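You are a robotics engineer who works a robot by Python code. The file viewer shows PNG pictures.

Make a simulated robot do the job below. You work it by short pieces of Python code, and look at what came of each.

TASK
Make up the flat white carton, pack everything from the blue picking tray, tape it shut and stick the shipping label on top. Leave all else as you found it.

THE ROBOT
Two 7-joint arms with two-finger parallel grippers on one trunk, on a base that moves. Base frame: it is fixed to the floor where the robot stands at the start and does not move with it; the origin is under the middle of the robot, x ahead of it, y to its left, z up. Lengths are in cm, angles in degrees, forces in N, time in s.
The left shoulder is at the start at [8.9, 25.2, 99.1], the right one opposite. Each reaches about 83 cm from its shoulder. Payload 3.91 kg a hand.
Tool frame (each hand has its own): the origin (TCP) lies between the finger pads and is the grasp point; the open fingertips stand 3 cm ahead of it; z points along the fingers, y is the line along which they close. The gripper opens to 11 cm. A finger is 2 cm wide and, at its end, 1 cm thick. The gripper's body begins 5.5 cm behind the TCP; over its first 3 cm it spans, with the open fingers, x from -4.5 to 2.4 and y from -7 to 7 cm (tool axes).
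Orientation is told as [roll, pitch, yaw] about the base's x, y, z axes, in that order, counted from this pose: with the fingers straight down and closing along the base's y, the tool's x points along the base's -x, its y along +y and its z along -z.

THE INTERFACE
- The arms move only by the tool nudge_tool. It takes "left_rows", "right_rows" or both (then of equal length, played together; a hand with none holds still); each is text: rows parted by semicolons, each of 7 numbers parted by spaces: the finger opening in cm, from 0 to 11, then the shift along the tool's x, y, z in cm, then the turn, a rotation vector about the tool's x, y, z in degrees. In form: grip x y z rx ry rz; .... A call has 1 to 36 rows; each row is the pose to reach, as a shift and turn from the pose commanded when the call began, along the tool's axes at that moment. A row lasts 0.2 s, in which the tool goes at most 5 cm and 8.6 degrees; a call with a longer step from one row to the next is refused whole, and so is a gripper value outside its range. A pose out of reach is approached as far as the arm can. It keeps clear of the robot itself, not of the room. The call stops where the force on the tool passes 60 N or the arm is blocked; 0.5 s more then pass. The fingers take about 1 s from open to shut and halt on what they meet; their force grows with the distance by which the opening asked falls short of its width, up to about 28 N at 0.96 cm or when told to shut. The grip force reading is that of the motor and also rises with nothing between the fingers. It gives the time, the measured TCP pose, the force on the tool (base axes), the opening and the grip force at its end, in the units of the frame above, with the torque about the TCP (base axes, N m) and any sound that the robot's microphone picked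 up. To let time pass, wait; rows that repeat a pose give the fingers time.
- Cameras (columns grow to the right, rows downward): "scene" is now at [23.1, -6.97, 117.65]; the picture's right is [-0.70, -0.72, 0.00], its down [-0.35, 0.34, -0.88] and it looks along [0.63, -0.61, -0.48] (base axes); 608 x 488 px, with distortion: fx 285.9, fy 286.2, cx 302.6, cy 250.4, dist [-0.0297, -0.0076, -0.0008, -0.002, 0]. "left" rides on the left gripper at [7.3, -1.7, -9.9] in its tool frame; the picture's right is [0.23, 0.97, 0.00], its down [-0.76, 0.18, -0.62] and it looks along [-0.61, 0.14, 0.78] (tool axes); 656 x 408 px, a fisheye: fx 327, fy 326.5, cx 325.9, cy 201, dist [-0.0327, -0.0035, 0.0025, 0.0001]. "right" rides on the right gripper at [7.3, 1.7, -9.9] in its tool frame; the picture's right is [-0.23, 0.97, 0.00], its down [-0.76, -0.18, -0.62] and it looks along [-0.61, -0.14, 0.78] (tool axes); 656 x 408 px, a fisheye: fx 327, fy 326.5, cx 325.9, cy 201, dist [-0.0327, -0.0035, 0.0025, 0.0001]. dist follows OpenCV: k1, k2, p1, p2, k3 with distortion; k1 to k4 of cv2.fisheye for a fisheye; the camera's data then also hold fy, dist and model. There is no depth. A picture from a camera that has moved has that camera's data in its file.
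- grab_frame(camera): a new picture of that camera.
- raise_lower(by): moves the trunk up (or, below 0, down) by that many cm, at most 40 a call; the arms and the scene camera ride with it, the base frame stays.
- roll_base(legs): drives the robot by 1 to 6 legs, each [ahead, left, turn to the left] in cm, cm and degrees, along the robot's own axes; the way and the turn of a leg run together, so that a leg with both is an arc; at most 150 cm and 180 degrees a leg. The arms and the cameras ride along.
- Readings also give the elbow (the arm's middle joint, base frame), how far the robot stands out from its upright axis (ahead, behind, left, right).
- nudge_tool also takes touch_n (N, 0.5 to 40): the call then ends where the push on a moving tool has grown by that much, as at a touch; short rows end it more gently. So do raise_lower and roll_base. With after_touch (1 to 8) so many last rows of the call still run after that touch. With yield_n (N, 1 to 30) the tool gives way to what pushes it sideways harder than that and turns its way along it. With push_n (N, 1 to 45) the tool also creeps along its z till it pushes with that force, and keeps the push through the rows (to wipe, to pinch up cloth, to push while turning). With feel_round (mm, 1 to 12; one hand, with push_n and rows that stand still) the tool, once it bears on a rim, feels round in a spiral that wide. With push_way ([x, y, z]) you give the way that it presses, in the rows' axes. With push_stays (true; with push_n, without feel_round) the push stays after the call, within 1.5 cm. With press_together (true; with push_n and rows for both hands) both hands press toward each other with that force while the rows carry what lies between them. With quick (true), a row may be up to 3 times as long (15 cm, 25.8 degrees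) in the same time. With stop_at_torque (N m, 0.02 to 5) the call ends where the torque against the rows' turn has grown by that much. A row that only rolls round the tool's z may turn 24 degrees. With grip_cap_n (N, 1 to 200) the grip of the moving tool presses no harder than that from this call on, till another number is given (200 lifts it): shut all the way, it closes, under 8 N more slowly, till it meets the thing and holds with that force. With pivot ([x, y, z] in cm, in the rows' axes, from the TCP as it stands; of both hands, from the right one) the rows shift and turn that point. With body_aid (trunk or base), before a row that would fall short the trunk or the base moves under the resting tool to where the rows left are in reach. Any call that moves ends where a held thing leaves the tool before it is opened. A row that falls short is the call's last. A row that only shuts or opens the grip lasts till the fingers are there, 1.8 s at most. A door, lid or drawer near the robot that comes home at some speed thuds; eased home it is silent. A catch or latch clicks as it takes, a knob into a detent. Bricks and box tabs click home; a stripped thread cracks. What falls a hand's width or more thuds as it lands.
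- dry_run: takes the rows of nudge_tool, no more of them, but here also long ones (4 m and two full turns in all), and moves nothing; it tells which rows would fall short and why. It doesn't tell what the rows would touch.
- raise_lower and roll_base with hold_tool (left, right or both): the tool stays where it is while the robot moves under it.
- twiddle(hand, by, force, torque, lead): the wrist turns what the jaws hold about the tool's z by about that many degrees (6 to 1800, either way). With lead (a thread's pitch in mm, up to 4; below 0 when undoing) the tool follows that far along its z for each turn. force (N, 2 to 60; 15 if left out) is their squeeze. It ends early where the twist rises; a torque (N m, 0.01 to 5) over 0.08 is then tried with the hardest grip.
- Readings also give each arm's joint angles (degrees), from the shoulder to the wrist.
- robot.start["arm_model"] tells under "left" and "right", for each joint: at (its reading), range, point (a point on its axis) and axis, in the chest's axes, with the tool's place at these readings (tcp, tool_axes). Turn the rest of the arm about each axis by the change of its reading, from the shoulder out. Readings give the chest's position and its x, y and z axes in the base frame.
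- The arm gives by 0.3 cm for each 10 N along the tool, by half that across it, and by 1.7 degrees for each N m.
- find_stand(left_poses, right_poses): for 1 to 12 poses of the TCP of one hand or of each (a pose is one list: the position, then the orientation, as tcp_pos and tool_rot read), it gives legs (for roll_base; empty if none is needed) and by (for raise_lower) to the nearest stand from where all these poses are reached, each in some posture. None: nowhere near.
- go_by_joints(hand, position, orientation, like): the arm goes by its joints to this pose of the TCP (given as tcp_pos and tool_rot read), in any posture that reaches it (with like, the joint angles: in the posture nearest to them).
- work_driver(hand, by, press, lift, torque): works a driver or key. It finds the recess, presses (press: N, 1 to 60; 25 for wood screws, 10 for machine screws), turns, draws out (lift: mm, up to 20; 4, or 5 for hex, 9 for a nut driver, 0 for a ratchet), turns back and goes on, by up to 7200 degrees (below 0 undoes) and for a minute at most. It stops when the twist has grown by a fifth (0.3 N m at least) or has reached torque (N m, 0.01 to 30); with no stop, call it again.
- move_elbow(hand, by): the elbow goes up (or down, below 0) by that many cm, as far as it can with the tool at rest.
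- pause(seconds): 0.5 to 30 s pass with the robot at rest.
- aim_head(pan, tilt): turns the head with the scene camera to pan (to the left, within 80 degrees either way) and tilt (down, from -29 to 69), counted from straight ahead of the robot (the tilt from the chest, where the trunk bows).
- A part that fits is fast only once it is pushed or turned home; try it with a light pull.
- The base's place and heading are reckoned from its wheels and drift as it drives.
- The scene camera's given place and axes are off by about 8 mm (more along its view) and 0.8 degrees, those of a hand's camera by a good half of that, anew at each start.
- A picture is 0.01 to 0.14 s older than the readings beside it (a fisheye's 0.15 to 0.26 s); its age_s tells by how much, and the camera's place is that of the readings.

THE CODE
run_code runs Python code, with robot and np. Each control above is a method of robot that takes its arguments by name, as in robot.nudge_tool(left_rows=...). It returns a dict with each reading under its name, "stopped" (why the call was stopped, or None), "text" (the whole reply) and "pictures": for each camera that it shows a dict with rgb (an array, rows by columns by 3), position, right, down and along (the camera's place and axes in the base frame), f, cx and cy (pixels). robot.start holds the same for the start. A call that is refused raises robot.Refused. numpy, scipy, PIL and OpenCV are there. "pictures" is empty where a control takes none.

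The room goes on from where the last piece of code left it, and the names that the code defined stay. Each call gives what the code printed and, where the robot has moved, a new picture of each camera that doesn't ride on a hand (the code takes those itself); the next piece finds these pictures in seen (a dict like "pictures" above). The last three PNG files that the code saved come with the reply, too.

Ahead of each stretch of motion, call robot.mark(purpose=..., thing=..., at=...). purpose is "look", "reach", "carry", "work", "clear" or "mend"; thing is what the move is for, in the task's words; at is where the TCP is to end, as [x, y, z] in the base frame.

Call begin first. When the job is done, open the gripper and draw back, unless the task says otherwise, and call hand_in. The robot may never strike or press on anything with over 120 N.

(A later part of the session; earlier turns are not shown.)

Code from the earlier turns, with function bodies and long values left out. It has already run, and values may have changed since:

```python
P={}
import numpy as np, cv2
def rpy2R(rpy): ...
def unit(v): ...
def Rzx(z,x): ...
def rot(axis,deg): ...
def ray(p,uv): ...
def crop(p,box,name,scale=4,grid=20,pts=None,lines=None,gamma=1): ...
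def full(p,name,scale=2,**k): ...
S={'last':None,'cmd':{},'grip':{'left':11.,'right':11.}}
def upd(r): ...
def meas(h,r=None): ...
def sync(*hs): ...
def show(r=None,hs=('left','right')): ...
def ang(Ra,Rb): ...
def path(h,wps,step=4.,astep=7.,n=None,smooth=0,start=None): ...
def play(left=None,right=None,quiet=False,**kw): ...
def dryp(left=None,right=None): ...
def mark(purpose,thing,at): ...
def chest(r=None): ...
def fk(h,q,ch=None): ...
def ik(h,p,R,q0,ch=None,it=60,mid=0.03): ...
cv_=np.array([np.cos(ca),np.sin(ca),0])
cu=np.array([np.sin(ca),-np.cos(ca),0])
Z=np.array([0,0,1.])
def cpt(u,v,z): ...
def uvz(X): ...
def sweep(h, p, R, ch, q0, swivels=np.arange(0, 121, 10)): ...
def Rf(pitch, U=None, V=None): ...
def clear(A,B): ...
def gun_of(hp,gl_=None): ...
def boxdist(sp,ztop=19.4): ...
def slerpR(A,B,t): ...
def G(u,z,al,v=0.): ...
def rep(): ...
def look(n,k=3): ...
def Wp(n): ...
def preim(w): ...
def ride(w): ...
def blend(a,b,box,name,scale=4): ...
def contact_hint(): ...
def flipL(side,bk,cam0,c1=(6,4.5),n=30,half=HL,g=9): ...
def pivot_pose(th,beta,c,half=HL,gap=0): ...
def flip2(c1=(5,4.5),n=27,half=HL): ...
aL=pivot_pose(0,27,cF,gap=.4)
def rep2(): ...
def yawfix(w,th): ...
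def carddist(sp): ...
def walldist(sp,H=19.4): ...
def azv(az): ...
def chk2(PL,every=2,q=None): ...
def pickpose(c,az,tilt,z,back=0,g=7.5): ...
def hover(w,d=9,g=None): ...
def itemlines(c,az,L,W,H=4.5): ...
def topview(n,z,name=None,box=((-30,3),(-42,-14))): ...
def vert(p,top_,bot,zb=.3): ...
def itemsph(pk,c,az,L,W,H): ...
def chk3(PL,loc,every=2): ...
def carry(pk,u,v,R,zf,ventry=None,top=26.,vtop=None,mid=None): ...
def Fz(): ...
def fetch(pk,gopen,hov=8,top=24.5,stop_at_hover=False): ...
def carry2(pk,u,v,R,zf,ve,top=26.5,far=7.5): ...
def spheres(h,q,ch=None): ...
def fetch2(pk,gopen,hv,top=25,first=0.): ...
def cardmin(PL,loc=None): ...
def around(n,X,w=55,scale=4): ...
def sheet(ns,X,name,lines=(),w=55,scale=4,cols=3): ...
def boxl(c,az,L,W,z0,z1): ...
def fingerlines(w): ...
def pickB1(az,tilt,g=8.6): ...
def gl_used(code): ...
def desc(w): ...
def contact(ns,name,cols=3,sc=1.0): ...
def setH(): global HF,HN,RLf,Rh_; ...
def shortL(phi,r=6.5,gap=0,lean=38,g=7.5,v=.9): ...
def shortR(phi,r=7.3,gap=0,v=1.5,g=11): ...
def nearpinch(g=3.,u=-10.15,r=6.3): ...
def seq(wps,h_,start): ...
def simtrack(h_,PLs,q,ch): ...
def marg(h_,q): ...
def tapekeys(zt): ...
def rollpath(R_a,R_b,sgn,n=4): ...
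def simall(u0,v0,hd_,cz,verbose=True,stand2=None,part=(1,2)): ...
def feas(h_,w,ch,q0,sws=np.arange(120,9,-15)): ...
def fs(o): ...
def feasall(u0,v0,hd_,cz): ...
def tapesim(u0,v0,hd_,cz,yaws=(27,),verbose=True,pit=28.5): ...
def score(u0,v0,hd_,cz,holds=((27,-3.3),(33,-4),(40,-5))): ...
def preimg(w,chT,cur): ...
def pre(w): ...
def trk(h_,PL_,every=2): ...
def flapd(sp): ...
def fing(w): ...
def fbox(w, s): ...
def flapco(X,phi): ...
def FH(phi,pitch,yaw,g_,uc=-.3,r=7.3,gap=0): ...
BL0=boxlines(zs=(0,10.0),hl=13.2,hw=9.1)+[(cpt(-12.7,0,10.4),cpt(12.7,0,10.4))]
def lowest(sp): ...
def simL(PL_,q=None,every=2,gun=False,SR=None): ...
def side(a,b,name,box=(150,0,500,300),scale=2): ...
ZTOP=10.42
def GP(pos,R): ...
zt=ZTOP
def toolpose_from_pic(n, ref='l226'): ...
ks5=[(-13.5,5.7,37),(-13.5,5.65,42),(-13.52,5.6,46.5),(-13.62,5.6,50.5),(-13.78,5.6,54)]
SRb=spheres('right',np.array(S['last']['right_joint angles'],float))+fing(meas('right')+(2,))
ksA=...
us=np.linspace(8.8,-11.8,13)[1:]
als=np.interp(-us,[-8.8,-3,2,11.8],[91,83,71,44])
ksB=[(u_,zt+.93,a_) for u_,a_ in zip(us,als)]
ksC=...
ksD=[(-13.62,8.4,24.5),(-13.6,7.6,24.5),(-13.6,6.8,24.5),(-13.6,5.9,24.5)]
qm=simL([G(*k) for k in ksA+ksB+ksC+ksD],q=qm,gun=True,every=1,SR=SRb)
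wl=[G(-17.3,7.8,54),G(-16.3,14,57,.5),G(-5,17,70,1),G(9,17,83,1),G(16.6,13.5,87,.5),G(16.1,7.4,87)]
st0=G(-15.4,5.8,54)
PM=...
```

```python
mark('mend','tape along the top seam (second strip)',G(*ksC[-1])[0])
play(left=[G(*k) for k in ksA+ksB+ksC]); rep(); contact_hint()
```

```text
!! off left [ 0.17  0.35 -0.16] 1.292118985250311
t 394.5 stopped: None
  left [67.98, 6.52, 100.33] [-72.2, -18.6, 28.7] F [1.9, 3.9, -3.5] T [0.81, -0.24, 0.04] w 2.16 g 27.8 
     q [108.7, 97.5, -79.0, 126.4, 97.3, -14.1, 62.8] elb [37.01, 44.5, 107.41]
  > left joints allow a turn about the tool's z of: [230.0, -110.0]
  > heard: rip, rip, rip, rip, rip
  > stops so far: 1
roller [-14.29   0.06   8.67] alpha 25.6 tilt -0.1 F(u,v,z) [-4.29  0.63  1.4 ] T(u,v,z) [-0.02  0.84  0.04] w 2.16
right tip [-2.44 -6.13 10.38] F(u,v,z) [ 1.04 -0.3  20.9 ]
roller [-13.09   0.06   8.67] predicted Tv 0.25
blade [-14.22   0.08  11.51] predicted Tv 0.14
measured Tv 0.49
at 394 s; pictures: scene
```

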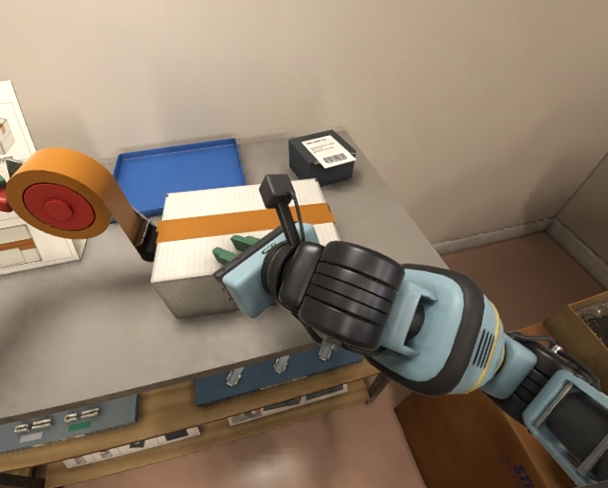

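```python
mark('mend','tape down the left end wall (second strip)',G(-13.55,5.8,24.5)[0])
play(left=[G(*k) for k in [(-13.55,8.7,24.5),(-13.55,7.9,24.5),(-13.55,7.2,24.5),(-13.55,6.7,24.5)]]); rep()
if 'snap' not in str(S['last'].get('heard','')):
    play(left=[G(*k) for k in [(-13.55,6.2,25),(-13.55,5.75,26)]]); rep()
```

```text
t 395.5 stopped: None
  left [68.0, 6.31, 97.96] [-72.2, -18.6, 28.7] F [2.5, 4.2, -4.2] T [0.8, -0.24, 0.04] w 2.16 g 28.7 
     q [106.0, 97.2, -81.3, 126.2, 95.9, -9.9, 61.5] elb [37.48, 44.12, 107.35]
  > left joints allow a turn about the tool's z of: [240.0, -110.0]
  > heard: rip
  > stops so far: 1
roller [-14.1    0.14   6.3 ] alpha 25.6 tilt -0.1 F(u,v,z) [-4.76  1.11  0.7 ] T(u,v,z) [-0.01  0.84  0.04] w 2.16
right tip [-2.44 -6.13 10.38] F(u,v,z) [ 0.07  0.76 21.  ]
!! off left [ 0.09  0.45 -0.07] 1.3044528757483675
t 396.2 stopped: None
  left [67.77, 6.21, 97.45] [-71.1, -19.8, 28.2] F [2.1, 5.2, -3.9] T [0.89, -0.25, 0.02] w 2.16 g 27.5 
     q [105.1, 96.6, -80.7, 126.6, 88.4, -10.6, 67.8] elb [37.54, 43.96, 107.31]
  > left joints allow a turn about the tool's z of: [240.0, -100.0]
  > heard: snap, rip
  > stops so far: 1
roller [-14.26  -0.07   5.32] alpha 27.2 tilt -0.0 F(u,v,z) [-5.59  0.43  1.  ] T(u,v,z) [-0.03  0.92  0.02] w 2.16
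right tip [-2.44 -6.13 10.38] F(u,v,z) [ 0.68  0.84 21.3 ]
at 396 s; pictures: scene
```

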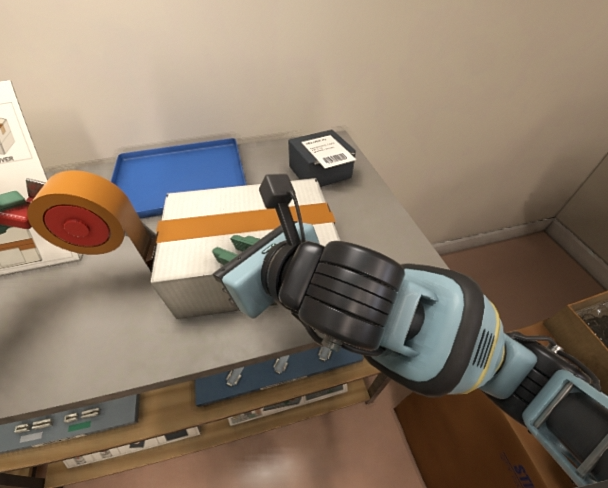

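```python
ks5=[(-13.52,5.72,32),(-13.5,5.7,38),(-13.5,5.65,43.5),(-13.55,5.6,48.5),(-13.76,5.6,53.5)]
mark('work','tape gun (cutting the tape)',G(*ks5[-1])[0])
play(left=[G(*k) for k in ks5]); rep()
```

```text
!! off left [ 0.14  0.15 -0.16] 1.7693488848796715
t 397.6 stopped: None
  left [65.65, -0.92, 103.68] [-46.5, -37.8, 16.1] F [0.6, 5.2, -4.7] T [1.01, -0.27, 0.12] w 2.22 g 28.2 
     q [119.7, 79.3, -71.8, 133.3, 64.4, -56.4, 86.7] elb [46.1, 38.97, 106.97]
  > left joints allow a turn about the tool's z of: [260.0, -80.0]
  > heard: snap
  > stops so far: 1
roller [-14.47   0.01   5.17] alpha 55.1 tilt 0.1 F(u,v,z) [-5.14 -1.    0.2 ] T(u,v,z) [-0.05  1.04  0.12] w 2.22
right tip [-2.43 -6.11 10.38] F(u,v,z) [-0.03 -0.22 20.5 ]
at 398 s; pictures: scene
```

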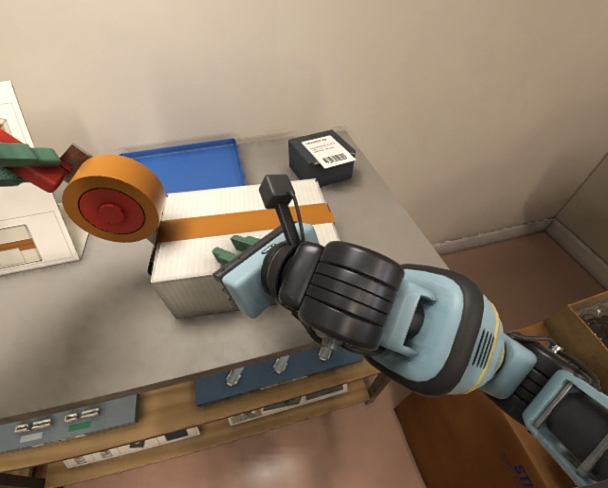

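```python
look(228,6)
crop(P['s228'],(280,120,365,195),'a.png',scale=12,grid=10)
crop(P['r217'],(515,0,645,155),'b.png',scale=7,grid=10)
crop(P['l210'],(365,10,505,125),'c.png',scale=8,grid=10)
```

```text
at 398 s; pictures: a.png, b.png, c.png
```

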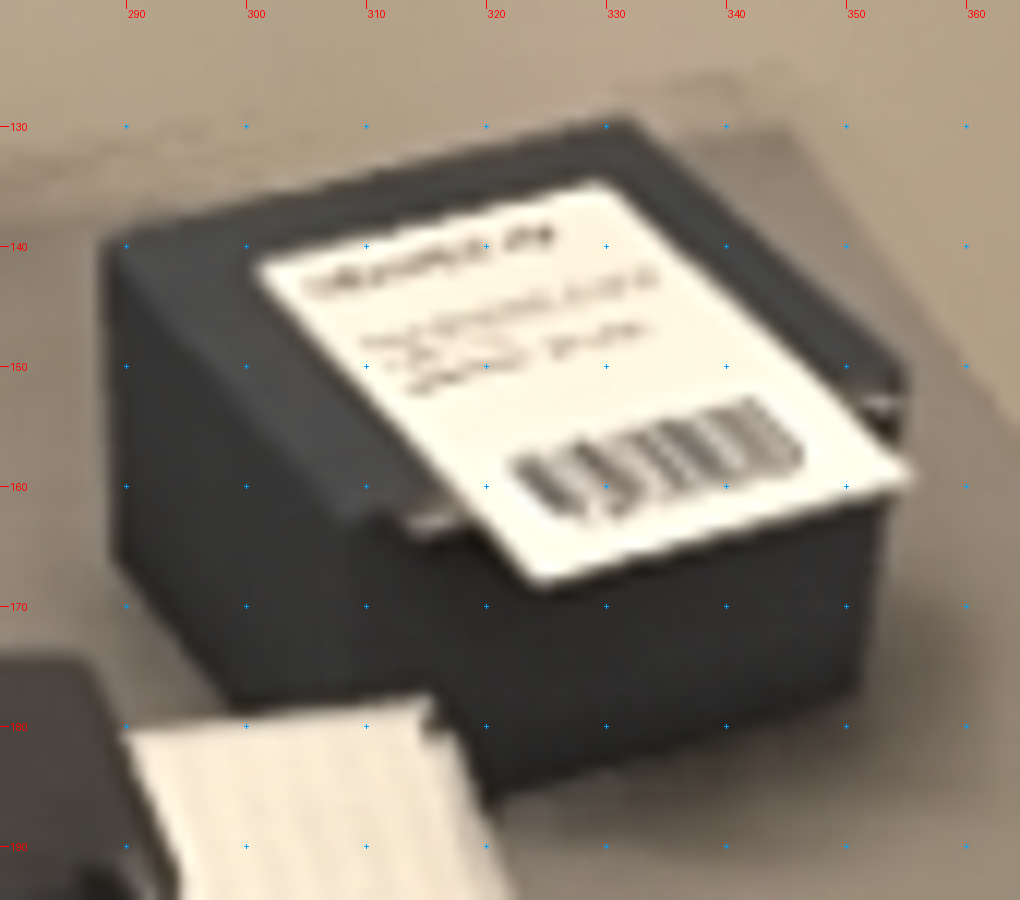

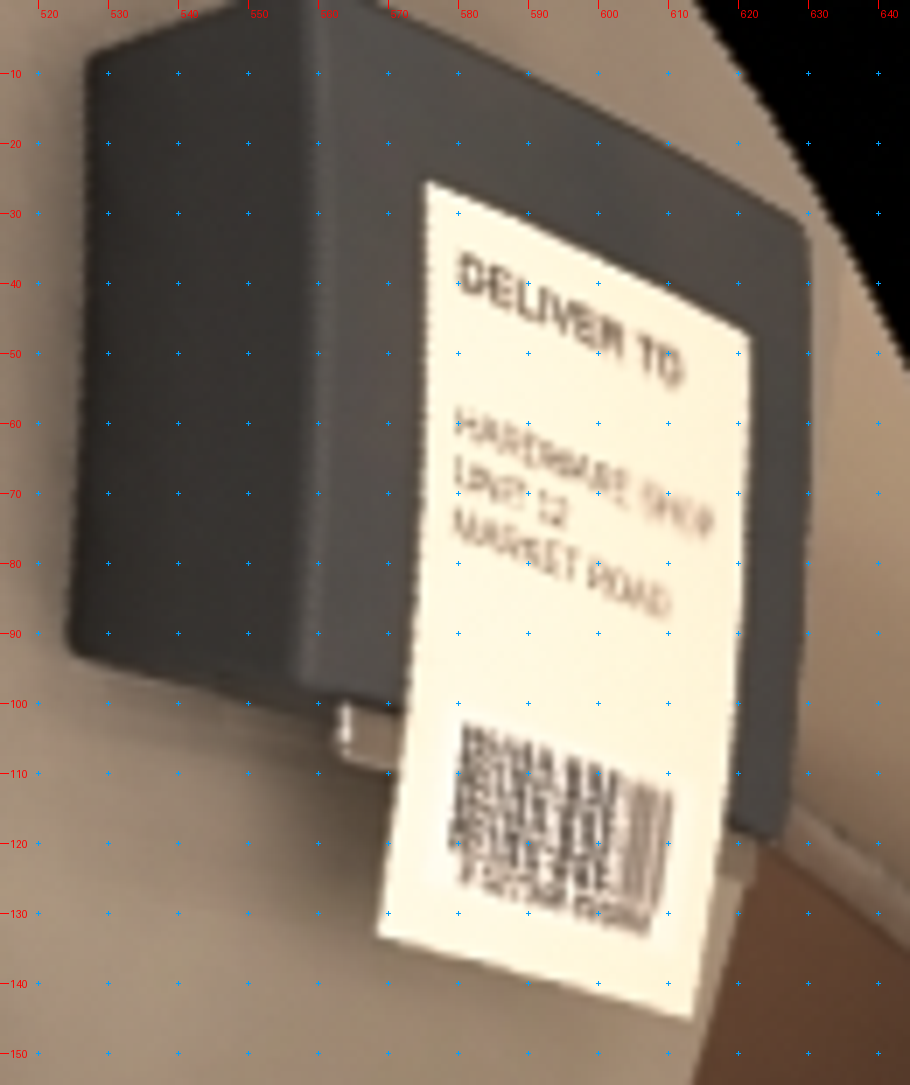

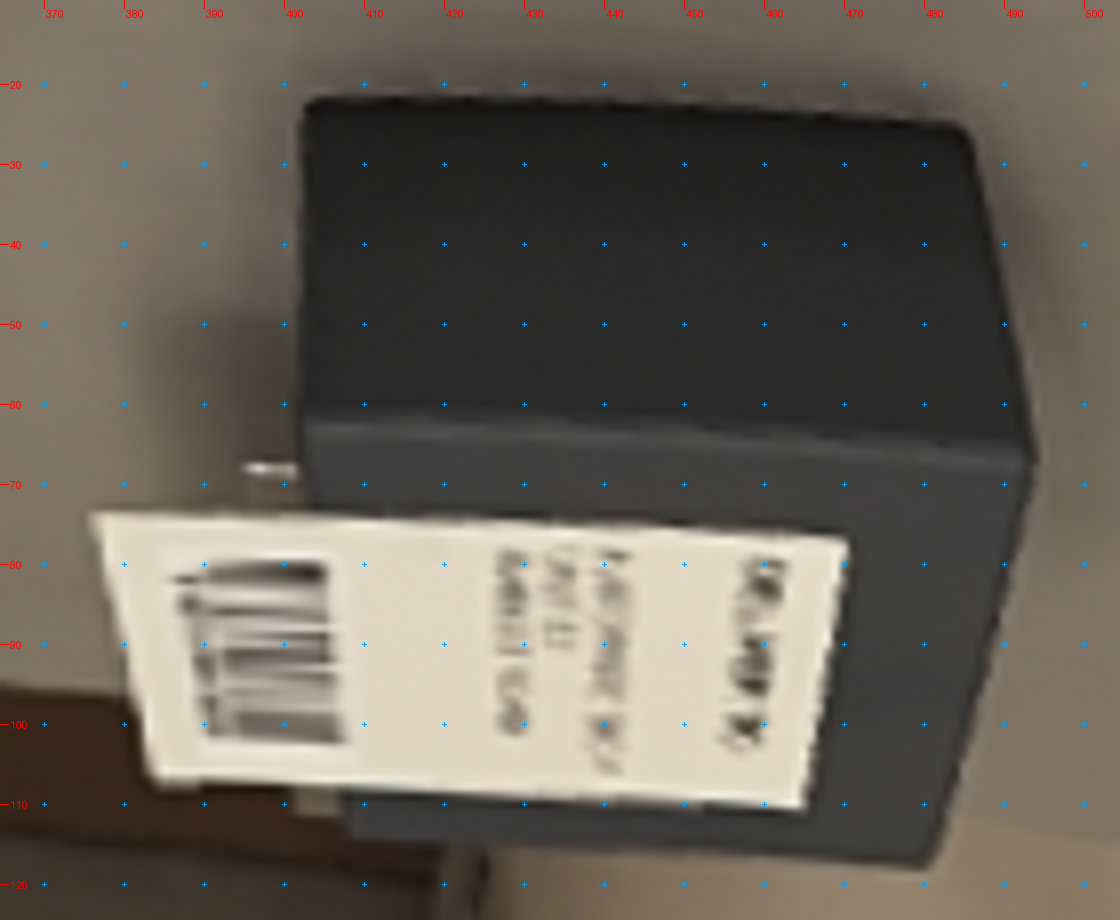

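```python
ob={'NL':{'s228':(324.3,168.6),'r217':(568.3,133.2),'l210':(375.6,73.6)},
    'NR':{'s228':(356.2,158.8),'r217':(613.6,145.0),'l210':(383.7,107.4)},
    'FL':{'s228':(300.5,141.4),'r217':(575.4,25.1),'l210':(470.6,76.9)},
    'FR':{'s228':(329.6,134.2),'r217':(621.8,47.6),'l210':(465.0,110.6)},
    'bar':{'s228':(314,163.6),'r217':(563,107.5),'l210':(395,67.8)},
    'pFL':{'s228':(307.5,162.3),'r217':(557.2,97.5),'l210':(402.3,63)},
    'pBL':{'s228':(288,139.5),'l210':(494,67)},
    'pFR':{'s228':(355.3,150.5),'r217':(626,120),'l210':(408,114)},
    'baseFL':{'r217':(524,92.5),'l210':(402.2,21.8)}}
def tri2(o):
    A=np.zeros((3,3)); b=np.zeros(3); R_=[]
    for n,uv in o.items():
        d=unit(np.array(ray(P[n],uv)).ravel()); M=np.eye(3)-np.outer(d,d); c=np.array(P[n]['position']); A+=M; b+=M@c; R_.append((M,c))
    X=np.linalg.solve(A,b); return X,[round(float(np.linalg.norm(M@(X-c))),2) for M,c in R_]
LB={}
for k,o in ob.items():
    X,e=tri2(o); LB[k]=X; print(k,X.round(2),uvz(X).round(2),e)
print(np.linalg.norm(LB['NL']-LB['NR']),np.linalg.norm(LB['FL']-LB['FR']),np.linalg.norm(LB['NL']-LB['FL']),np.linalg.norm(LB['NR']-LB['FR']))
aL=unit((LB['FL']+LB['FR']-LB['NL']-LB['NR'])*[1,1,0]); print(aL,np.degrees(np.arctan2(aL@cv_,aL@cu)))
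for k in ('bar','pFL','pFR','FL'): print(k,(LB[k]-LB['NL'])@aL)
```

```text
Traceback (most recent call last):
  File "code238", line 18, in <module>
    X,e=tri2(o); LB[k]=X; print(k,X.round(2),uvz(X).round(2),e)
        ~~~~^^^
  File "code238", line 14, in tri2
    d=unit(np.array(ray(P[n],uv)).ravel()); M=np.eye(3)-np.outer(d,d); c=np.array(P[n]['position']); A+=M; b+=M@c; R_.append((M,c))
                                              ~~~~~~~~~^~~~~~~~~~~~~~
ValueError: operands could not be broadcast together with shapes (3,3) (6,6)
at 398 s; pictures: none, as the robot has not moved
```

```python
def tri2(o):
    A=np.zeros((3,3)); b=np.zeros(3); R_=[]
    for n,uv in o.items():
        c,d=ray(P[n],uv); d=unit(np.array(d).ravel()); c=np.array(c).ravel(); M=np.eye(3)-np.outer(d,d); A+=M; b+=M@c; R_.append((M,c))
    X=np.linalg.solve(A,b); return X,[round(float(np.linalg.norm(M@(X-c))),2) for M,c in R_]
LB={}
for k,o in ob.items():
    X,e=tri2(o); LB[k]=X; print(k,X.round(2),uvz(X).round(2),e)
print(np.linalg.norm(LB['NL']-LB['NR']),np.linalg.norm(LB['FL']-LB['FR']),np.linalg.norm(LB['NL']-LB['FL']),np.linalg.norm(LB['NR']-LB['FR']))
aL=unit((LB['FL']+LB['FR']-LB['NL']-LB['NR'])*[1,1,0]); print(aL,np.degrees(np.arctan2(aL@cv_,aL@cu)))
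for k in ('bar','pFL','pFR','FL'): print(k,(LB[k]-LB['NL'])@aL)
```

```text
NL [ 69.6  -43.97  87.64] [16.36 16.16  7.69] [0.08, 0.25, 0.29]
NR [ 69.39 -51.64  87.79] [23.73 18.28  7.84] [0.12, 0.38, 0.29]
FL [ 80.99 -44.26  87.92] [13.19 27.1   7.97] [0.09, 0.32, 0.27]
FR [ 80.73 -51.85  87.99] [20.5  29.15  8.04] [0.1, 0.37, 0.31]
bar [ 72.07 -42.89  87.69] [14.58 18.19  7.74] [0.07, 0.29, 0.3]
pFL [ 72.99 -41.88  87.8 ] [13.34 18.76  7.85] [0.07, 0.27, 0.32]
pBL [ 83.9  -42.63  87.57] [10.76 29.38  7.62] [0.15, 0.15]
pFR [ 72.6  -53.68  87.59] [24.71 21.96  7.64] [0.08, 0.37, 0.35]
baseFL [ 73.07 -41.18  81.65] [12.65 18.62  1.7 ] [0.18, 0.18]
7.668564436228108 7.599707440583506 11.394112029620423 11.343262156547642
[ 1.   -0.02  0.  ] 106.34819407280153
bar 2.448296638470766
pFL 3.338923120278949
pFR 3.2110512546498993
FL 11.390704991132214
at 398 s; pictures: none, as the robot has not moved
```

```python
LN=(LB['NL']+LB['NR'])/2; LN[2]=87.9; sL=np.cross(aL,Z)   # sL: to the right
def RLab(pitch=0,a=None):
    a=aL if a is None else a; t=np.radians(pitch); return Rzx(np.cos(t)*a-np.sin(t)*Z,np.cross(a,Z))
def labpose(d,g_,dz=0,pitch=0):  # fingertips d beyond the label's near edge
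    R=RLab(pitch); return (LN+d*aL+[0,0,dz]-3*R[:,2],R,g_)
def tabledist(sp):
    b=(99,)
    for n,p,r in sp:
        x=uvz(p); vf=-16.7+.08*x[0]; d=np.linalg.norm([max(0,x[0]-35.5),max(0,vf-x[1]),max(0,x[2])])-r; b=min(b,(round(d,1),n))
    return b
def simR(PL_,q=None,every=2,SL=None):
    q=np.array(S['last']['right_joint angles'],float) if q is None else q
    for i,w in enumerate(PL_):
        q,ep,er=ik('right',w[0],w[1],q,it=16,mid=0.); sp=spheres('right',q)+fing(w)
        if i%every==0 or i==len(PL_)-1: print(i,uvz(w[0]).round(1),q.round(0).astype(int).tolist(),'%.1f'%ep,'elb',uvz(fk('right',q)[2][3]).round(0),'table %.1f %s'%tabledist(sp),'box %.1f %s'%boxdist(sp,10.5),'' if SL is None else 'L %.1f %s/%s'%clear(sp,SL))
    return q
pR,RR_=S['cmd']['right']; pre_=labpose(-3,3.2)
Rs,ro=rollpath(RR_,pre_[1],+1,n=10); print(ro)
p1=pR+[0,0,2.2]
wl=[(cpt(6,-6,17.5),Rs[2],2.5),(cpt(17,-2.5,16.5),Rs[6],3),(pre_[0]-3*aL+[0,0,3],Rs[9],3.2),pre_]
PRl=[(p1,RR_,2)]+path('right',wl,step=3.8,astep=7.5,smooth=1,start=(p1,RR_))
q_=simR(PRl+[labpose(1.8,3)])
for s,m,q in feas('right',labpose(1.8,3),chest(),q_,np.arange(120,29,-15)): print(s,m,q.round(0),uvz(fk('right',q)[2][3]).round(0),tabledist([x for x in spheres('right',q) if x[0]!='body']))
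```

```text
95.33291324476131
0 [-1.  -7.8 14.3] [78, 13, -55, 128, -159, 79, 34] 0.0 elb [ 33. -27.   5.] table 6.7 elbow box 1.7 fing 
2 [ 2.3 -6.9 15.8] [73, 15, -48, 131, -161, 78, 42] 0.0 elb [ 34. -29.   3.] table 8.2 elbow box 3.1 fing 
4 [ 5.8 -6.  17.2] [68, 15, -41, 133, -162, 78, 51] 0.0 elb [ 35. -30.   2.] table 9.8 elbow box 3.7 body 
6 [ 9.7 -4.8 17.2] [61, 16, -33, 134, -162, 71, 57] 0.0 elb [ 35. -34.  -0.] table 11.3 fore13 box 3.0 body 
8 [13.6 -3.6 16.8] [55, 16, -25, 133, -161, 65, 64] 0.0 elb [ 35. -37.  -2.] table 10.9 fore13 box 3.5 fing 
10 [17.3 -1.3 15.9] [51, 14, -18, 129, -160, 58, 70] 0.0 elb [ 34. -38.  -3.] table 9.3 fore9 box 4.1 fing 
12 [20.1  3.6 13.4] [50, 10, -13, 118, -156, 46, 72] 0.0 elb [ 32. -38.  -4.] table 5.0 fore9 box 5.3 body 
14 [22.   8.9 10.3] [52, 6, -10, 103, -151, 34, 74] 0.0 elb [ 30. -37.  -4.] table 0.5 fore9 box 6.3 body 
16 [20.4 16.1  8. ] [62, 4, -15, 83, -147, 23, 70] 0.0 elb [ 29. -32.  -1.] table -1.5 fore13 box 4.6 body
at 398 s; pictures: none, as the robot has not moved
```

```python
def tab(w,q0,sws=np.arange(10,121,15),ch=None):
    ch=chest() if ch is None else ch
    for s,q,c in sweep('right',w[0],w[1],ch,q0,sws):
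        print('  ',s,'%.0e'%c,q.round(0).astype(int).tolist(),uvz(fk('right',q,ch)[2][3]).round(0),tabledist([x for x in spheres('right',q,ch) if x[0]!='body']))
print('pick'); tab(labpose(1.8,3),q_)
def placepose(th,uc=1.2,vc=-4.55,gap=0,g_=0,d=1.8):
    t=np.radians(th); z=-np.cos(t)*cu-np.sin(t)*Z; R=Rzx(z,cv_); far=cpt(uc-5.7,vc,ZTOP+.05+gap)
    return (far-(11.4-d+3)*z,R,g_)
print('place'); tab(placepose(9),q_)
print('hold'); tab(meas('right'),np.array(S['last']['right_joint angles'],float),np.arange(35,121,15))
```

```text
pick
   10 2e-14 [62, 3, -13, 83, -146, 24, 68] [ 29. -32.  -1.] (np.float64(-1.5), 'fore13')
   25 7e-22 [65, 12, -25, 83, -159, 19, 93] [ 34. -31.   1.] (np.float64(-0.9), 'fore13')
   40 2e-20 [71, 20, -38, 83, -180, 17, 127] [ 38. -30.   3.] (np.float64(0.1), 'fore13')
   55 1e-23 [78, 27, -53, 83, -201, 19, 160] [ 41. -29.   7.] (np.float64(1.1), 'fore9')
   70 3e-23 [88, 32, -69, 83, -214, 24, 186] [ 43. -27.  11.] (np.float64(1.7), 'wrist')
   85 2e-25 [99, 34, -87, 83, -220, 30, 204] [ 44. -26.  15.] (np.float64(1.8), 'wrist')
   100 3e-26 [110, 33, -105, 83, -221, 37, 219] [ 44. -24.  20.] (np.float64(2.1), 'wrist')
   115 9e-27 [120, 29, -121, 83, -219, 43, 231] [ 43. -22.  24.] (np.float64(2.4), 'wrist')
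place
   10 2e-16 [64, 4, -12, 96, -90, 89, 37] [ 30. -31.  -0.] (np.float64(3.1), 'fore13')
   25 3e-15 [67, 15, -23, 96, -80, 78, 36] [ 35. -31.   1.] (np.float64(3.8), 'fore13')
   40 2e-14 [72, 24, -35, 96, -69, 66, 32] [ 40. -30.   4.] (np.float64(5.1), 'fore13')
   55 9e-14 [80, 32, -49, 96, -57, 56, 26] [ 44. -29.   8.] (np.float64(6.7), 'fore13')
   70 2e-24 [91, 38, -66, 96, -41, 47, 17] [ 46. -28.  13.] (np.float64(8.4), 'fore9')
   85 7e-23 [105, 40, -85, 96, -22, 41, 3] [ 48. -27.  19.] (np.float64(9.1), 'wrist')
   100 1e-23 [119, 39, -105, 96, 1, 39, -15] [ 47. -26.  24.] (np.float64(9.2), 'wrist')
   115 2e-24 [131, 35, -123, 96, 24, 42, -32] [ 46. -24.  29.] (np.float64(9.4), 'wrist')
hold
   35 6e-20 [69, 10, -52, 128, -163, 78, 27] [ 32. -30.   1.] (np.float64(8.7), 'elbow')
   50 8e-15 [81, 18, -62, 128, -161, 74, 41] [ 36. -26.   6.] (np.float64(7.1), 'elbow')
   65 2e-14 [93, 22, -74, 128, -160, 69, 55] [ 39. -24.  12.] (np.float64(9.2), 'elbow')
   80 3e-14 [107, 25, -87, 128, -160, 64, 69] [ 40. -22.  19.] (np.float64(14.1), 'elbow')
   95 1e-14 [122, 24, -100, 128, -161, 59, 84] [ 40. -20.  26.] (np.float64(14.9), 'neck')
   110 3e-15 [135, 20, -113, 128, -164, 55, 99] [ 38. -20.  33.] (np.float64(14.9), 'neck')
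at 398 s; pictures: none, as the robot has not moved
```

```python
qnow=np.array(S['last']['right_joint angles'],float); ch=chest()
wS=(cpt(3,-8,18.5),RR_,3.2); qS=simtrack('right',path('right',[(p1,RR_,2),wS]),qnow,ch)[-1][0]
wE=labpose(-4.5,3.2,dz=5)
res=sweep('right',wE[0],wE[1],ch,np.array([95,33,-80,95,-38,-27,15.]),[70,80,90]); 
for s,q,c in res: print(s,c,q.round(0))
qE_=res[1][1]
for t in np.linspace(0,1,11):
    q=qS+(qE_-qS)*t; tp,tR,pts,_=fk('right',q,ch); sp=spheres('right',q,ch)+fing((tp,tR,3.2))
    print('%.1f'%t,desc((tp,tR)),'table %.1f %s'%tabledist(sp),'box %.1f %s'%boxdist(sp,10.5))
print('then'); q2=simR(path('right',[labpose(-2.5,3,dz=1),labpose(1.8,3)],start=wE[:2],step=2),q=qE_,every=1)
```

```text
70 6.065675520628761e-22 [ 85.  42. -64. 103. -18. -31. -10.]
80 8.78641269713689e-15 [ 95.  44. -78. 103. -24. -34.   5.]
90 3.792596286086225e-15 [106.  45. -92. 103. -28. -37.  17.]
0.0 tcp [ 3.  -8.  18.5]  x [-0.28  0.36  0.89] y [0.79 0.61 0.  ] z [-0.54  0.7  -0.46] g  table 7.0 elbow box 5.9 fing
0.1 tcp [ 0.  -9.6 17.1]  x [-0.3   0.37  0.88] y [ 0.64  0.76 -0.1 ] z [-0.71  0.53 -0.47] g  table 7.7 elbow box 4.3 fing
0.2 tcp [ -1.9 -11.3  16.5]  x [-0.27  0.41  0.87] y [ 0.49  0.84 -0.24] z [-0.83  0.36 -0.42] g  table 8.6 elbow box 3.5 fing
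0.3 tcp [ -2.9 -12.3  16.7]  x [-0.19  0.48  0.86] y [ 0.36  0.85 -0.4 ] z [-0.91  0.23 -0.33] g  table 9.7 elbow box 3.1 body
0.4 tcp [ -2.9 -12.1  17.7]  x [-0.07  0.58  0.81] y [ 0.25  0.8  -0.55] z [-0.97  0.16 -0.2 ] g  table 11.0 elbow box 2.4 body
0.5 tcp [ -2.  -10.3  19. ]  x [0.09 0.69 0.72] y [ 0.17  0.71 -0.69] z [-0.98  0.18 -0.06] g  table 11.1 fore13 box 1.8 body
0.6 tcp [ 0.1 -7.  19.9]  x [0.27 0.76 0.59] y [ 0.11  0.59 -0.8 ] z [-0.96  0.28  0.08] g  table 10.3 fore9 box 1.2 body
0.7 tcp [ 3.4 -2.6 20.1]  x [0.47 0.77 0.43] y [ 0.07  0.46 -0.89] z [-0.88  0.45  0.16] g  table 9.4 fore9 box 0.5 body
0.8 tcp [ 8.3  2.4 19. ]  x [0.67 0.69 0.26] y [ 0.04  0.31 -0.95] z [-0.74  0.65  0.18] g  table 8.6 fore9 box -0.4 body
0.9 tcp [14.6  6.9 16.6]  x [0.84 0.53 0.11] y [ 0.02  0.16 -0.99] z [-0.54  0.83  0.12] g  table 7.9 fore9 box 1.2 body
1.0 tcp [22.2 10.  12.9]  x [0.96 0.28 0.  ] y [-0. -0. -1.] z [-0.28  0.96 -0.  ] g  table 5.9 body box 6.4 body
then
0 [22.  10.7 11.6] [93, 43, -77, 101, -27, -33, 6] 0.0 elb [ 49. -30.  14.] table 4.5 body box 6.2 body 
1 [21.8 11.3 10.3] [92, 41, -76, 98, -30, -31, 7] 0.0 elb [ 48. -30.  14.] table 3.2 body box 6.0 body 
2 [21.6 11.9  9. ] [90, 40, -75, 95, -33, -30, 9] 0.0 elb [ 47. -29.  13.] table 1.9 body box 5.8 body 
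3 [21.2 13.3  8.6] [90, 37, -75, 91, -33, -29, 10] 0.0 elb [ 46. -29.  12.] table 1.5 body box 5.4 body 
4 [20.8 14.7  8.3] [90, 35, -75, 87, -35, -27, 10] 0.0 elb [ 45. -28.  12.] table 1.2 body box 5.0 body 
5 [20.4 16.1  8. ] [91, 32, -74, 83, -36, -25, 11] 0.0 elb [ 44. -27.  12.] table 0.9 body box 4.6 body
at 398 s; pictures: none, as the robot has not moved
```

```python
def Rlev(az,pitch,roll):  # pointing along az, pitched down; roll 0 = camera up, 90 = camera to the right
    R=rot(Z,az-90)@Rf(pitch); return R@rot([0,0,1.],roll)
print(ang(Rlev(106.35,0,90),RLab()),ang(Rlev(127.5,28.5,0),RR_))
qUp=sweep('right',meas('right')[0],RR_,ch,qnow,[50,65,80])[-1][1]
for az1,az2 in ((140,135),(150,145)):
    wl=[(cpt(6,-6.5,17.5),Rlev(az1-4,24,20),2.5),(cpt(15,-2,17),Rlev(az1,12,55),3),(cpt(20,5,13.5),Rlev(az2-8,0,85),3.2),labpose(-3,3.2)]
    PRl=[(p1,RR_,2)]+path('right',wl,step=3.6,astep=7.5,smooth=1,start=(p1,RR_))
    print(az1,az2); simR(PRl+[labpose(1.8,3)],q=qUp)
```

```text
0.0018059271984578221 1.0770310758796529
140 135
0 [-1.  -7.8 14.3] [110, 24, -85, 128, -155, 65, 67] 0.0 elb [ 40. -21.  20.] table 12.2 fing box 1.7 fing 
2 [ 4.5 -6.7 16.7] [108, 38, -79, 129, -144, 51, 69] 0.0 elb [ 46. -25.  20.] table 14.3 fing box 3.8 fing 
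4 [ 8.8 -5.1 17.3] [104, 46, -75, 127, -137, 38, 72] 0.0 elb [ 50. -29.  19.] table 13.6 body box 4.2 fing 
6 [12.6 -3.2 17.1] [100, 52, -72, 123, -129, 26, 74] 0.0 elb [ 52. -32.  19.] table 12.1 body box 3.8 fing 
8 [15.6 -1.  16.5] [95, 54, -70, 118, -124, 16, 79] 0.0 elb [ 53. -34.  18.] table 10.3 body box 3.2 fing 
10 [17.8  1.9 15.1] [84, 51, -60, 113, -130, 13, 89] 0.0 elb [ 52. -35.  13.] table 8.1 body box 3.2 fing 
12 [19.8  5.  13.3] [74, 44, -49, 107, -134, 12, 97] 0.0 elb [ 49. -35.   9.] table 6.1 body box 4.2 fing 
14 [21.1  9.2  9.9] [61, 27, -31, 100, -153, 21, 100] 0.0 elb [ 41. -35.   1.] table 1.2 fore9 box 6.2 fing 
16 [20.4 16.1  8. ] [66, 14, -28, 83, -162, 18, 99] 0.0 elb [ 34. -31.   1.] table -0.8 fore13 box 4.6 body 
150 145
0 [-1.  -7.8 14.3] [110, 24, -85, 128, -155, 65, 67] 0.0 elb [ 40. -21.  20.] table 12.2 fing box 1.7 fing 
2 [ 3.9 -6.9 16.5] [111, 38, -81, 127, -137, 43, 60] 0.0 elb [ 47. -26.  22.] table 14.1 fing box 3.6 fing 
4 [ 8.1 -5.4 17.4] [112, 47, -83, 123, -118, 27, 53] 0.0 elb [ 51. -29.  23.] table 13.9 body box 4.3 fing 
6 [11.8 -3.6 17.2] [113, 52, -86, 118, -96, 16, 42] 0.0 elb [ 52. -31.  23.] table 12.4 body box 3.9 fing 
8 [15.1 -1.6 16.7] [104, 54, -78, 113, -66, 16, 20] 0.0 elb [ 53. -33.  20.] table 10.8 body box 3.3 fing 
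10 [17.2  1.1 15.4] [94, 53, -70, 108, -56, 13, 17] 0.0 elb [ 52. -33.  17.] table 8.7 body box 2.9 fing 
12 [19.2  4.  14. ] [86, 50, -62, 103, -49, 10, 17] 0.0 elb [ 51. -34.  14.] table 6.8 body box 3.6 fing 
14 [20.5  6.9 11.8] [88, 48, -69, 101, -47, -4, 21] 0.0 elb [ 51. -33.  14.] table 4.6 body box 4.8 fing 
16 [21.3 10.   9.2] [93, 44, -81, 98, -40, -24, 19] 0.0 elb [ 49. -30.  14.] table 2.1 body box 6.6 body 
18 [20.4 16.1  8. ] [95, 33, -81, 83, -38, -28, 19] 0.0 elb [ 44. -26.  14.] table 0.9 body box 4.6 body
at 398 s; pictures: none, as the robot has not moved
```

```python
def jl(qS,qE,n=11,verbose=False):
    o=[]
    for t in np.linspace(0,1,n):
        q=qS+(qE-qS)*t; tp,tR,pts,_=fk('right',q,ch); sp=spheres('right',q,ch)+fing((tp,tR,3.2)); o.append((tabledist(sp),boxdist(sp,10.5)))
        if verbose: print('%.1f'%t,desc((tp,tR)),'table %.1f %s'%o[-1][0],'box %.1f %s'%o[-1][1])
    return min(x[0] for x in o),min(x[1] for x in o)
for st_,Rr2 in (((12,-8,19),RR_),((16,-6,19),Rlev(130,25,20)),((18,-4,18),Rlev(140,20,40)),((20,-2,17),Rlev(145,15,50))):
    wS=(cpt(*st_),Rr2,3.2); PLs=path('right',[(p1,RR_,2),(cpt(5,-8,17),slerpR(RR_,Rr2,.3),3),wS],smooth=1); qS=simtrack('right',PLs,qnow,ch)[-1][0]
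    print(st_,qS.round(0),jl(qS,qE_))
jl(qS,qE_,verbose=True)
```

```text
(12, -8, 19) [  78.   33.  -38.  136. -135.   77.   28.] ((np.float64(5.9), 'body'), (np.float64(1.1), 'body'))
(16, -6, 19) [  71.   35.  -27.  132. -128.   71.   35.] ((np.float64(5.9), 'body'), (np.float64(1.9), 'body'))
(18, -4, 18) [  66.   35.  -21.  123. -111.   62.   33.] ((np.float64(5.9), 'body'), (np.float64(2.6), 'body'))
(20, -2, 17) [ 64.  35. -18. 115. -99.  58.  27.] ((np.float64(5.9), 'body'), (np.float64(3.3), 'body'))
0.0 tcp [20. -2. 17.]  x [0.3  0.72 0.62] y [ 0.53  0.41 -0.74] z [-0.79  0.55 -0.26] g  table 11.5 fore9 box 6.4 fing
0.1 tcp [17.1 -2.  19. ]  x [0.33 0.72 0.61] y [ 0.41  0.47 -0.78] z [-0.85  0.51 -0.14] g  table 11.2 fore13 box 6.1 fing
0.2 tcp [15.  -1.8 20.7]  x [0.38 0.73 0.57] y [ 0.29  0.5  -0.82] z [-0.88  0.48 -0.02] g  table 10.8 fore13 box 7.6 fing
0.3 tcp [13.6 -1.3 22. ]  x [0.44 0.73 0.52] y [ 0.18  0.49 -0.85] z [-0.88  0.47  0.08] g  table 10.5 fore13 box 6.5 body
0.4 tcp [12.9 -0.3 22.8]  x [0.51 0.74 0.44] y [ 0.1   0.46 -0.88] z [-0.85  0.49  0.16] g  table 10.2 fore13 box 5.6 body
0.5 tcp [12.8  1.1 22.9]  x [0.59 0.73 0.35] y [ 0.03  0.41 -0.91] z [-0.81  0.55  0.22] g  table 9.8 fore9 box 4.8 body
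0.6 tcp [13.3  2.9 22.3]  x [0.67 0.7  0.25] y [-0.01  0.35 -0.94] z [-0.74  0.62  0.24] g  table 9.4 fore9 box 4.1 body
0.7 tcp [14.5  4.9 21. ]  x [0.75 0.64 0.16] y [-0.03  0.28 -0.96] z [-0.66  0.72  0.23] g  table 8.9 fore9 box 3.4 body
0.8 tcp [16.3  6.9 18.9]  x [0.83 0.55 0.08] y [-0.04  0.2  -0.98] z [-0.56  0.81  0.18] g  table 8.4 fore9 box 3.3 body
0.9 tcp [18.9  8.7 16.2]  x [0.9  0.43 0.02] y [-0.02  0.1  -0.99] z [-0.43  0.9   0.1 ] g  table 7.8 fore9 box 4.3 body
1.0 tcp [22.2 10.  12.9]  x [0.96 0.28 0.  ] y [-0. -0. -1.] z [-0.28  0.96 -0.  ] g  table 5.9 body box 6.4 body
at 398 s; pictures: none, as the robot has not moved
```

```python
Rg_=rpy2R([0.2,40.4,90.0]); pg_=np.array([63.78,30.56,83.75]); gpl=gun_of((pg_,Rg_)); print(uvz(gpl[0]))
st0=G(-15.5,5.9,53); R54=st0[1]
wl=[GP(cpt(-19,-1,8.5),slerpR(R54,Rg_,.15)),GP(cpt(-25,-4.5,10.5),slerpR(R54,Rg_,.52)),GP(cpt(-30.5,-7.8,9),slerpR(R54,Rg_,.9)),(pg_+[0,0,4],Rg_,0),(pg_+[0,0,1.8],Rg_,0)]
PB=[st0]+path('left',wl,step=3.8,astep=7.2,smooth=2,start=st0[:2])
simL(PB,gun=True,every=2); dryp(left=PB)
```

```text
[-32.52  -8.91   2.89]
0 [-15.5  -0.    5.9] [119, 83, -71, 132, 68, -52, 83] 0.0 elb [-56. -34.  27.] low 4.5 roller box 0.7 roller card 14 R 15.6 roll/body 
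2 [-18.4  -1.1   7.8] [121, 87, -70, 125, 83, -55, 81] 0.0 elb [-57. -36.  27.] low 6.1 roller box 3.4 roller card 12 R 19.1 roll/body 
4 [-20.6  -2.6   8.8] [121, 90, -70, 119, 93, -59, 81] 0.0 elb [-57. -37.  28.] low 6.8 roller box 5.5 roller card 12 R 20.3 roller/body 
6 [-22.7  -3.9   9.5] [120, 92, -71, 114, 101, -63, 83] 0.0 elb [-58. -39.  27.] low 7.3 roller box 7.5 roller card 11 R 21.2 roller/body 
8 [-24.7  -4.8  10.2] [119, 95, -72, 107, 108, -68, 85] 0.0 elb [-58. -40.  27.] low 7.8 roller box 9.6 roller card 9 R 22.5 roller/body 
10 [-26.4  -6.2  10.1] [117, 98, -75, 103, 115, -70, 88] 0.0 elb [-58. -42.  27.] low 7.4 roller box 11.3 roller card 9 R 23.7 roller/body 
12 [-28.3  -7.3   9.6] [114, 101, -78, 99, 122, -72, 90] 0.0 elb [-58. -43.  28.] low 6.8 roller box 13.2 roller card 9 R 25.3 roller/body 
14 [-30.6  -8.    8.5] [112, 102, -83, 94, 129, -74, 92] 0.0 elb [-58. -45.  28.] low 5.6 roller box 15.6 roller card 8 R 27.7 roller/body 
16 [-32.5  -8.9   4.7] [108, 103, -91, 89, 135, -72, 88] 0.0 elb [-58. -45.  28.] low 1.6 roll box 17.7 roller card 7 R 30.4 roller/body 
17 of 17 rows: every row is in reach
at 398 s; pictures: scene
```

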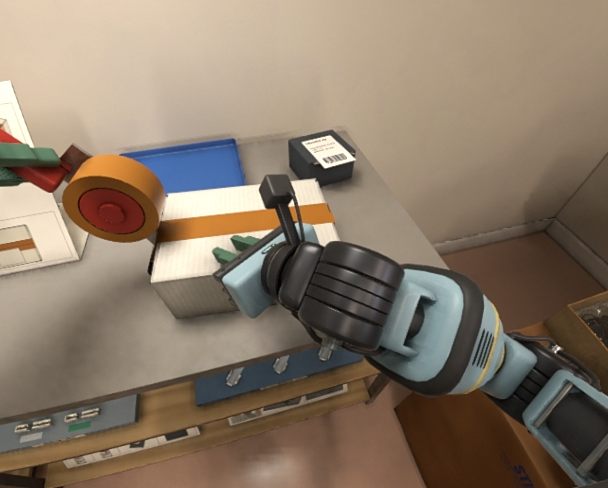

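```python
mark('carry','tape gun',pg_)
play(left=PB); print(meas('left')[0]-pg_, ang(meas('left')[1],Rg_))
d_=S['cmd']['left'][0]-meas('left')[0]; d_[2]=0
play(left=[(pg_+d_+[0,0,z_],Rg_,0) for z_ in (1.2,.7,.3,0,-.25)],touch_n=5)
print(meas('left')[0]-pg_, ang(meas('left')[1],Rg_))
look(229); full(P['l229'],'b.png',scale=2); show(hs=('right',))
```

```text
!! off left [-0.34  0.05  0.24] 0.44793028063110485
t 401.4 stopped: None
  left [63.44, 30.61, 85.79] [0.7, 40.2, 90.2] F [0.6, 0.7, -3.9] T [0.35, 0.09, 0.02] w 2.21 g 27.8 
     q [111.5, 103.2, -93.4, 89.8, 134.1, -73.2, 89.4] elb [33.87, 45.55, 107.47]
  > left joints allow a turn about the tool's z of: [270.0, -80.0]
  > stops so far: 1
[-0.34  0.05  2.04] 0.44793028063110585
t 402.9 stopped: None
  left [63.92, 30.58, 83.53] [0.6, 40.2, 90.1] F [0.3, -0.6, -4.6] T [0.4, 0.1, -0.02] w 2.21 g 28.1 
     q [110.1, 101.5, -95.8, 87.9, 135.4, -70.7, 86.5] elb [34.8, 45.13, 106.89]
  > left joints allow a turn about the tool's z of: [260.0, -90.0]
  > stops so far: 1
[ 0.14  0.02 -0.22] 0.3978147748992754
t 402.9 stopped: None
  right [51.92, -20.09, 92.56] [0.0, 63.7, -160.0] F [-0.8, 0.6, 20.5] T [0.15, -0.45, 0.03] w 1.99 g 0.1 
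     q [74.7, 14.3, -56.7, 127.6, -162.1, 75.7, 34.2] elb [22.12, -47.35, 83.69]
  > left joints allow a turn about the tool's z of: [260.0, -90.0]
  > stops so far: 1
at 403 s; pictures: scene, b.png
```

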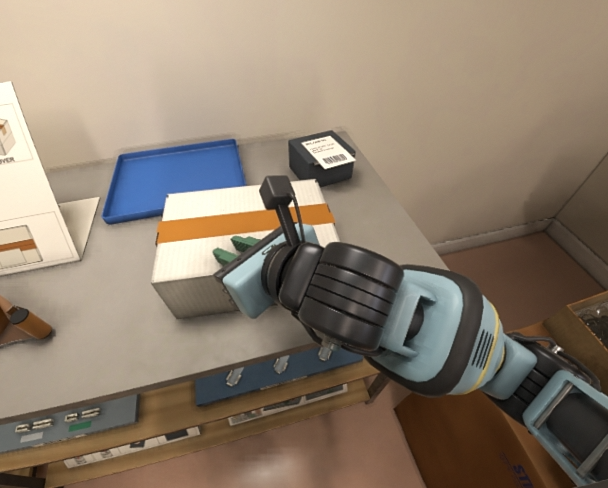

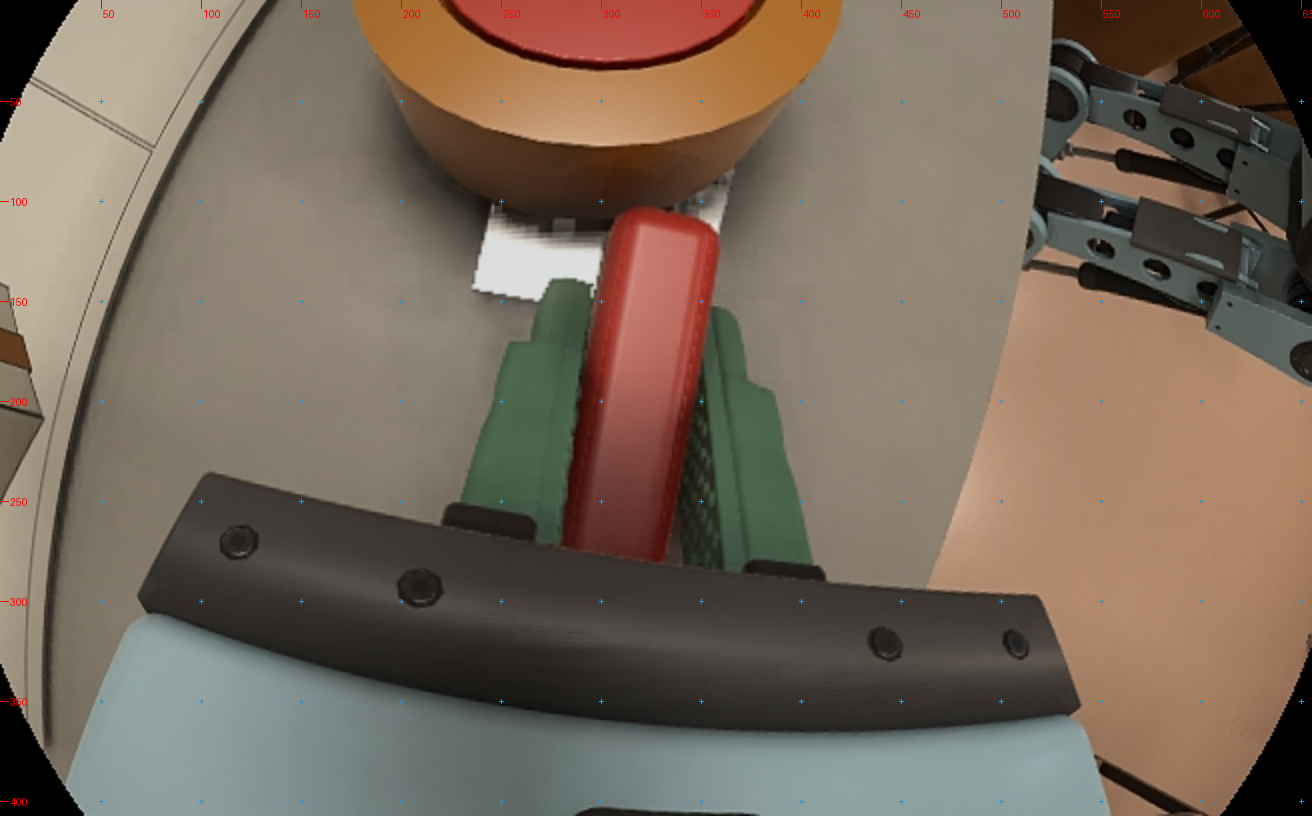

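```python
pc_,Rc_=S['cmd']['left']
play(left=[(pc_-[0,0,z_],Rc_,0) for z_ in (.2,.4,.6)],touch_n=3)
print(meas('left')[0]-pg_)
```

```text
t 403.9 stopped: stopped in row 2 (left hand): the force on the tool changed by as much as was asked; the commanded pose now lies on the row's line, as far along as the tool got
  left [64.15, 30.67, 83.64] [0.5, 40.2, 90.1] F [0.5, 0.0, -3.2] T [0.33, 0.04, 0.01] w 2.21 g 27.8 
     q [110.0, 101.4, -95.7, 87.9, 135.5, -70.5, 86.5] elb [34.8, 45.13, 106.89]
  > left joints allow a turn about the tool's z of: [260.0, -90.0]
  > stops so far: 1
  > stopped in row 2 (left hand): the force on the tool changed by as much as was asked; the commanded pose now lies on the row's line, as far along as the tool got
[ 0.37  0.11 -0.11]
at 404 s; pictures: scene
```

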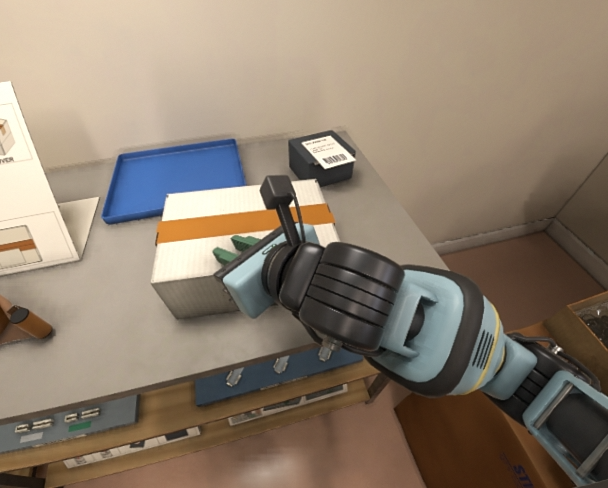

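```python
sync('left','right')
pc_,Rc_=S['cmd']['left']
mark('clear','tape gun',pc_-7*Rc_[:,2])
play(left=[(pc_,Rc_,4.8)])
mark('reach','shipping label',labpose(-3,3.2)[0])
r=robot.move_elbow(hand='right',by=16); upd(r); sync('left','right'); show()
look(230); full(P['l230'],'b.png',scale=1)
```

```text
!! off left [-0.36 -0.2  -0.1 ] 0.10000000000000721
t 405.1 stopped: None
  left [63.79, 30.47, 83.54] [0.4, 40.2, 90.1] F [0.6, -0.1, -0.9] T [0.04, -0.01, 0.0] w 4.78 g 0.0 
     q [109.9, 101.6, -95.8, 88.2, 135.5, -70.3, 86.4] elb [34.72, 45.21, 106.82]
  > left_mean force: [-0.21, -0.02, -0.75]
  > right_mean force: [0.1, 0.2, 2.66]
  > left joints allow a turn about the tool's z of: [260.0, -90.0]
  > stops so far: 1
t 406.6 stopped: None
  left [63.78, 30.47, 83.52] [0.5, 40.2, 90.1] F [-0.3, 0.2, -0.5] T [-0.02, 0.0, 0.0] w 4.78 g 0.0 
     q [109.8, 101.5, -96.0, 88.1, 135.6, -70.2, 86.3] elb [34.47, 45.21, 107.0]
  right [52.0, -20.19, 92.66] [-0.1, 63.9, -160.1] F [-0.5, -0.1, 4.4] T [0.04, -0.07, -0.01] w 1.99 g 0.1 
     q [108.4, 24.7, -88.6, 127.7, -160.5, 63.6, 70.6] elb [26.37, -55.52, 99.57]
  > stops so far: 1
at 407 s; pictures: scene, b.png
```

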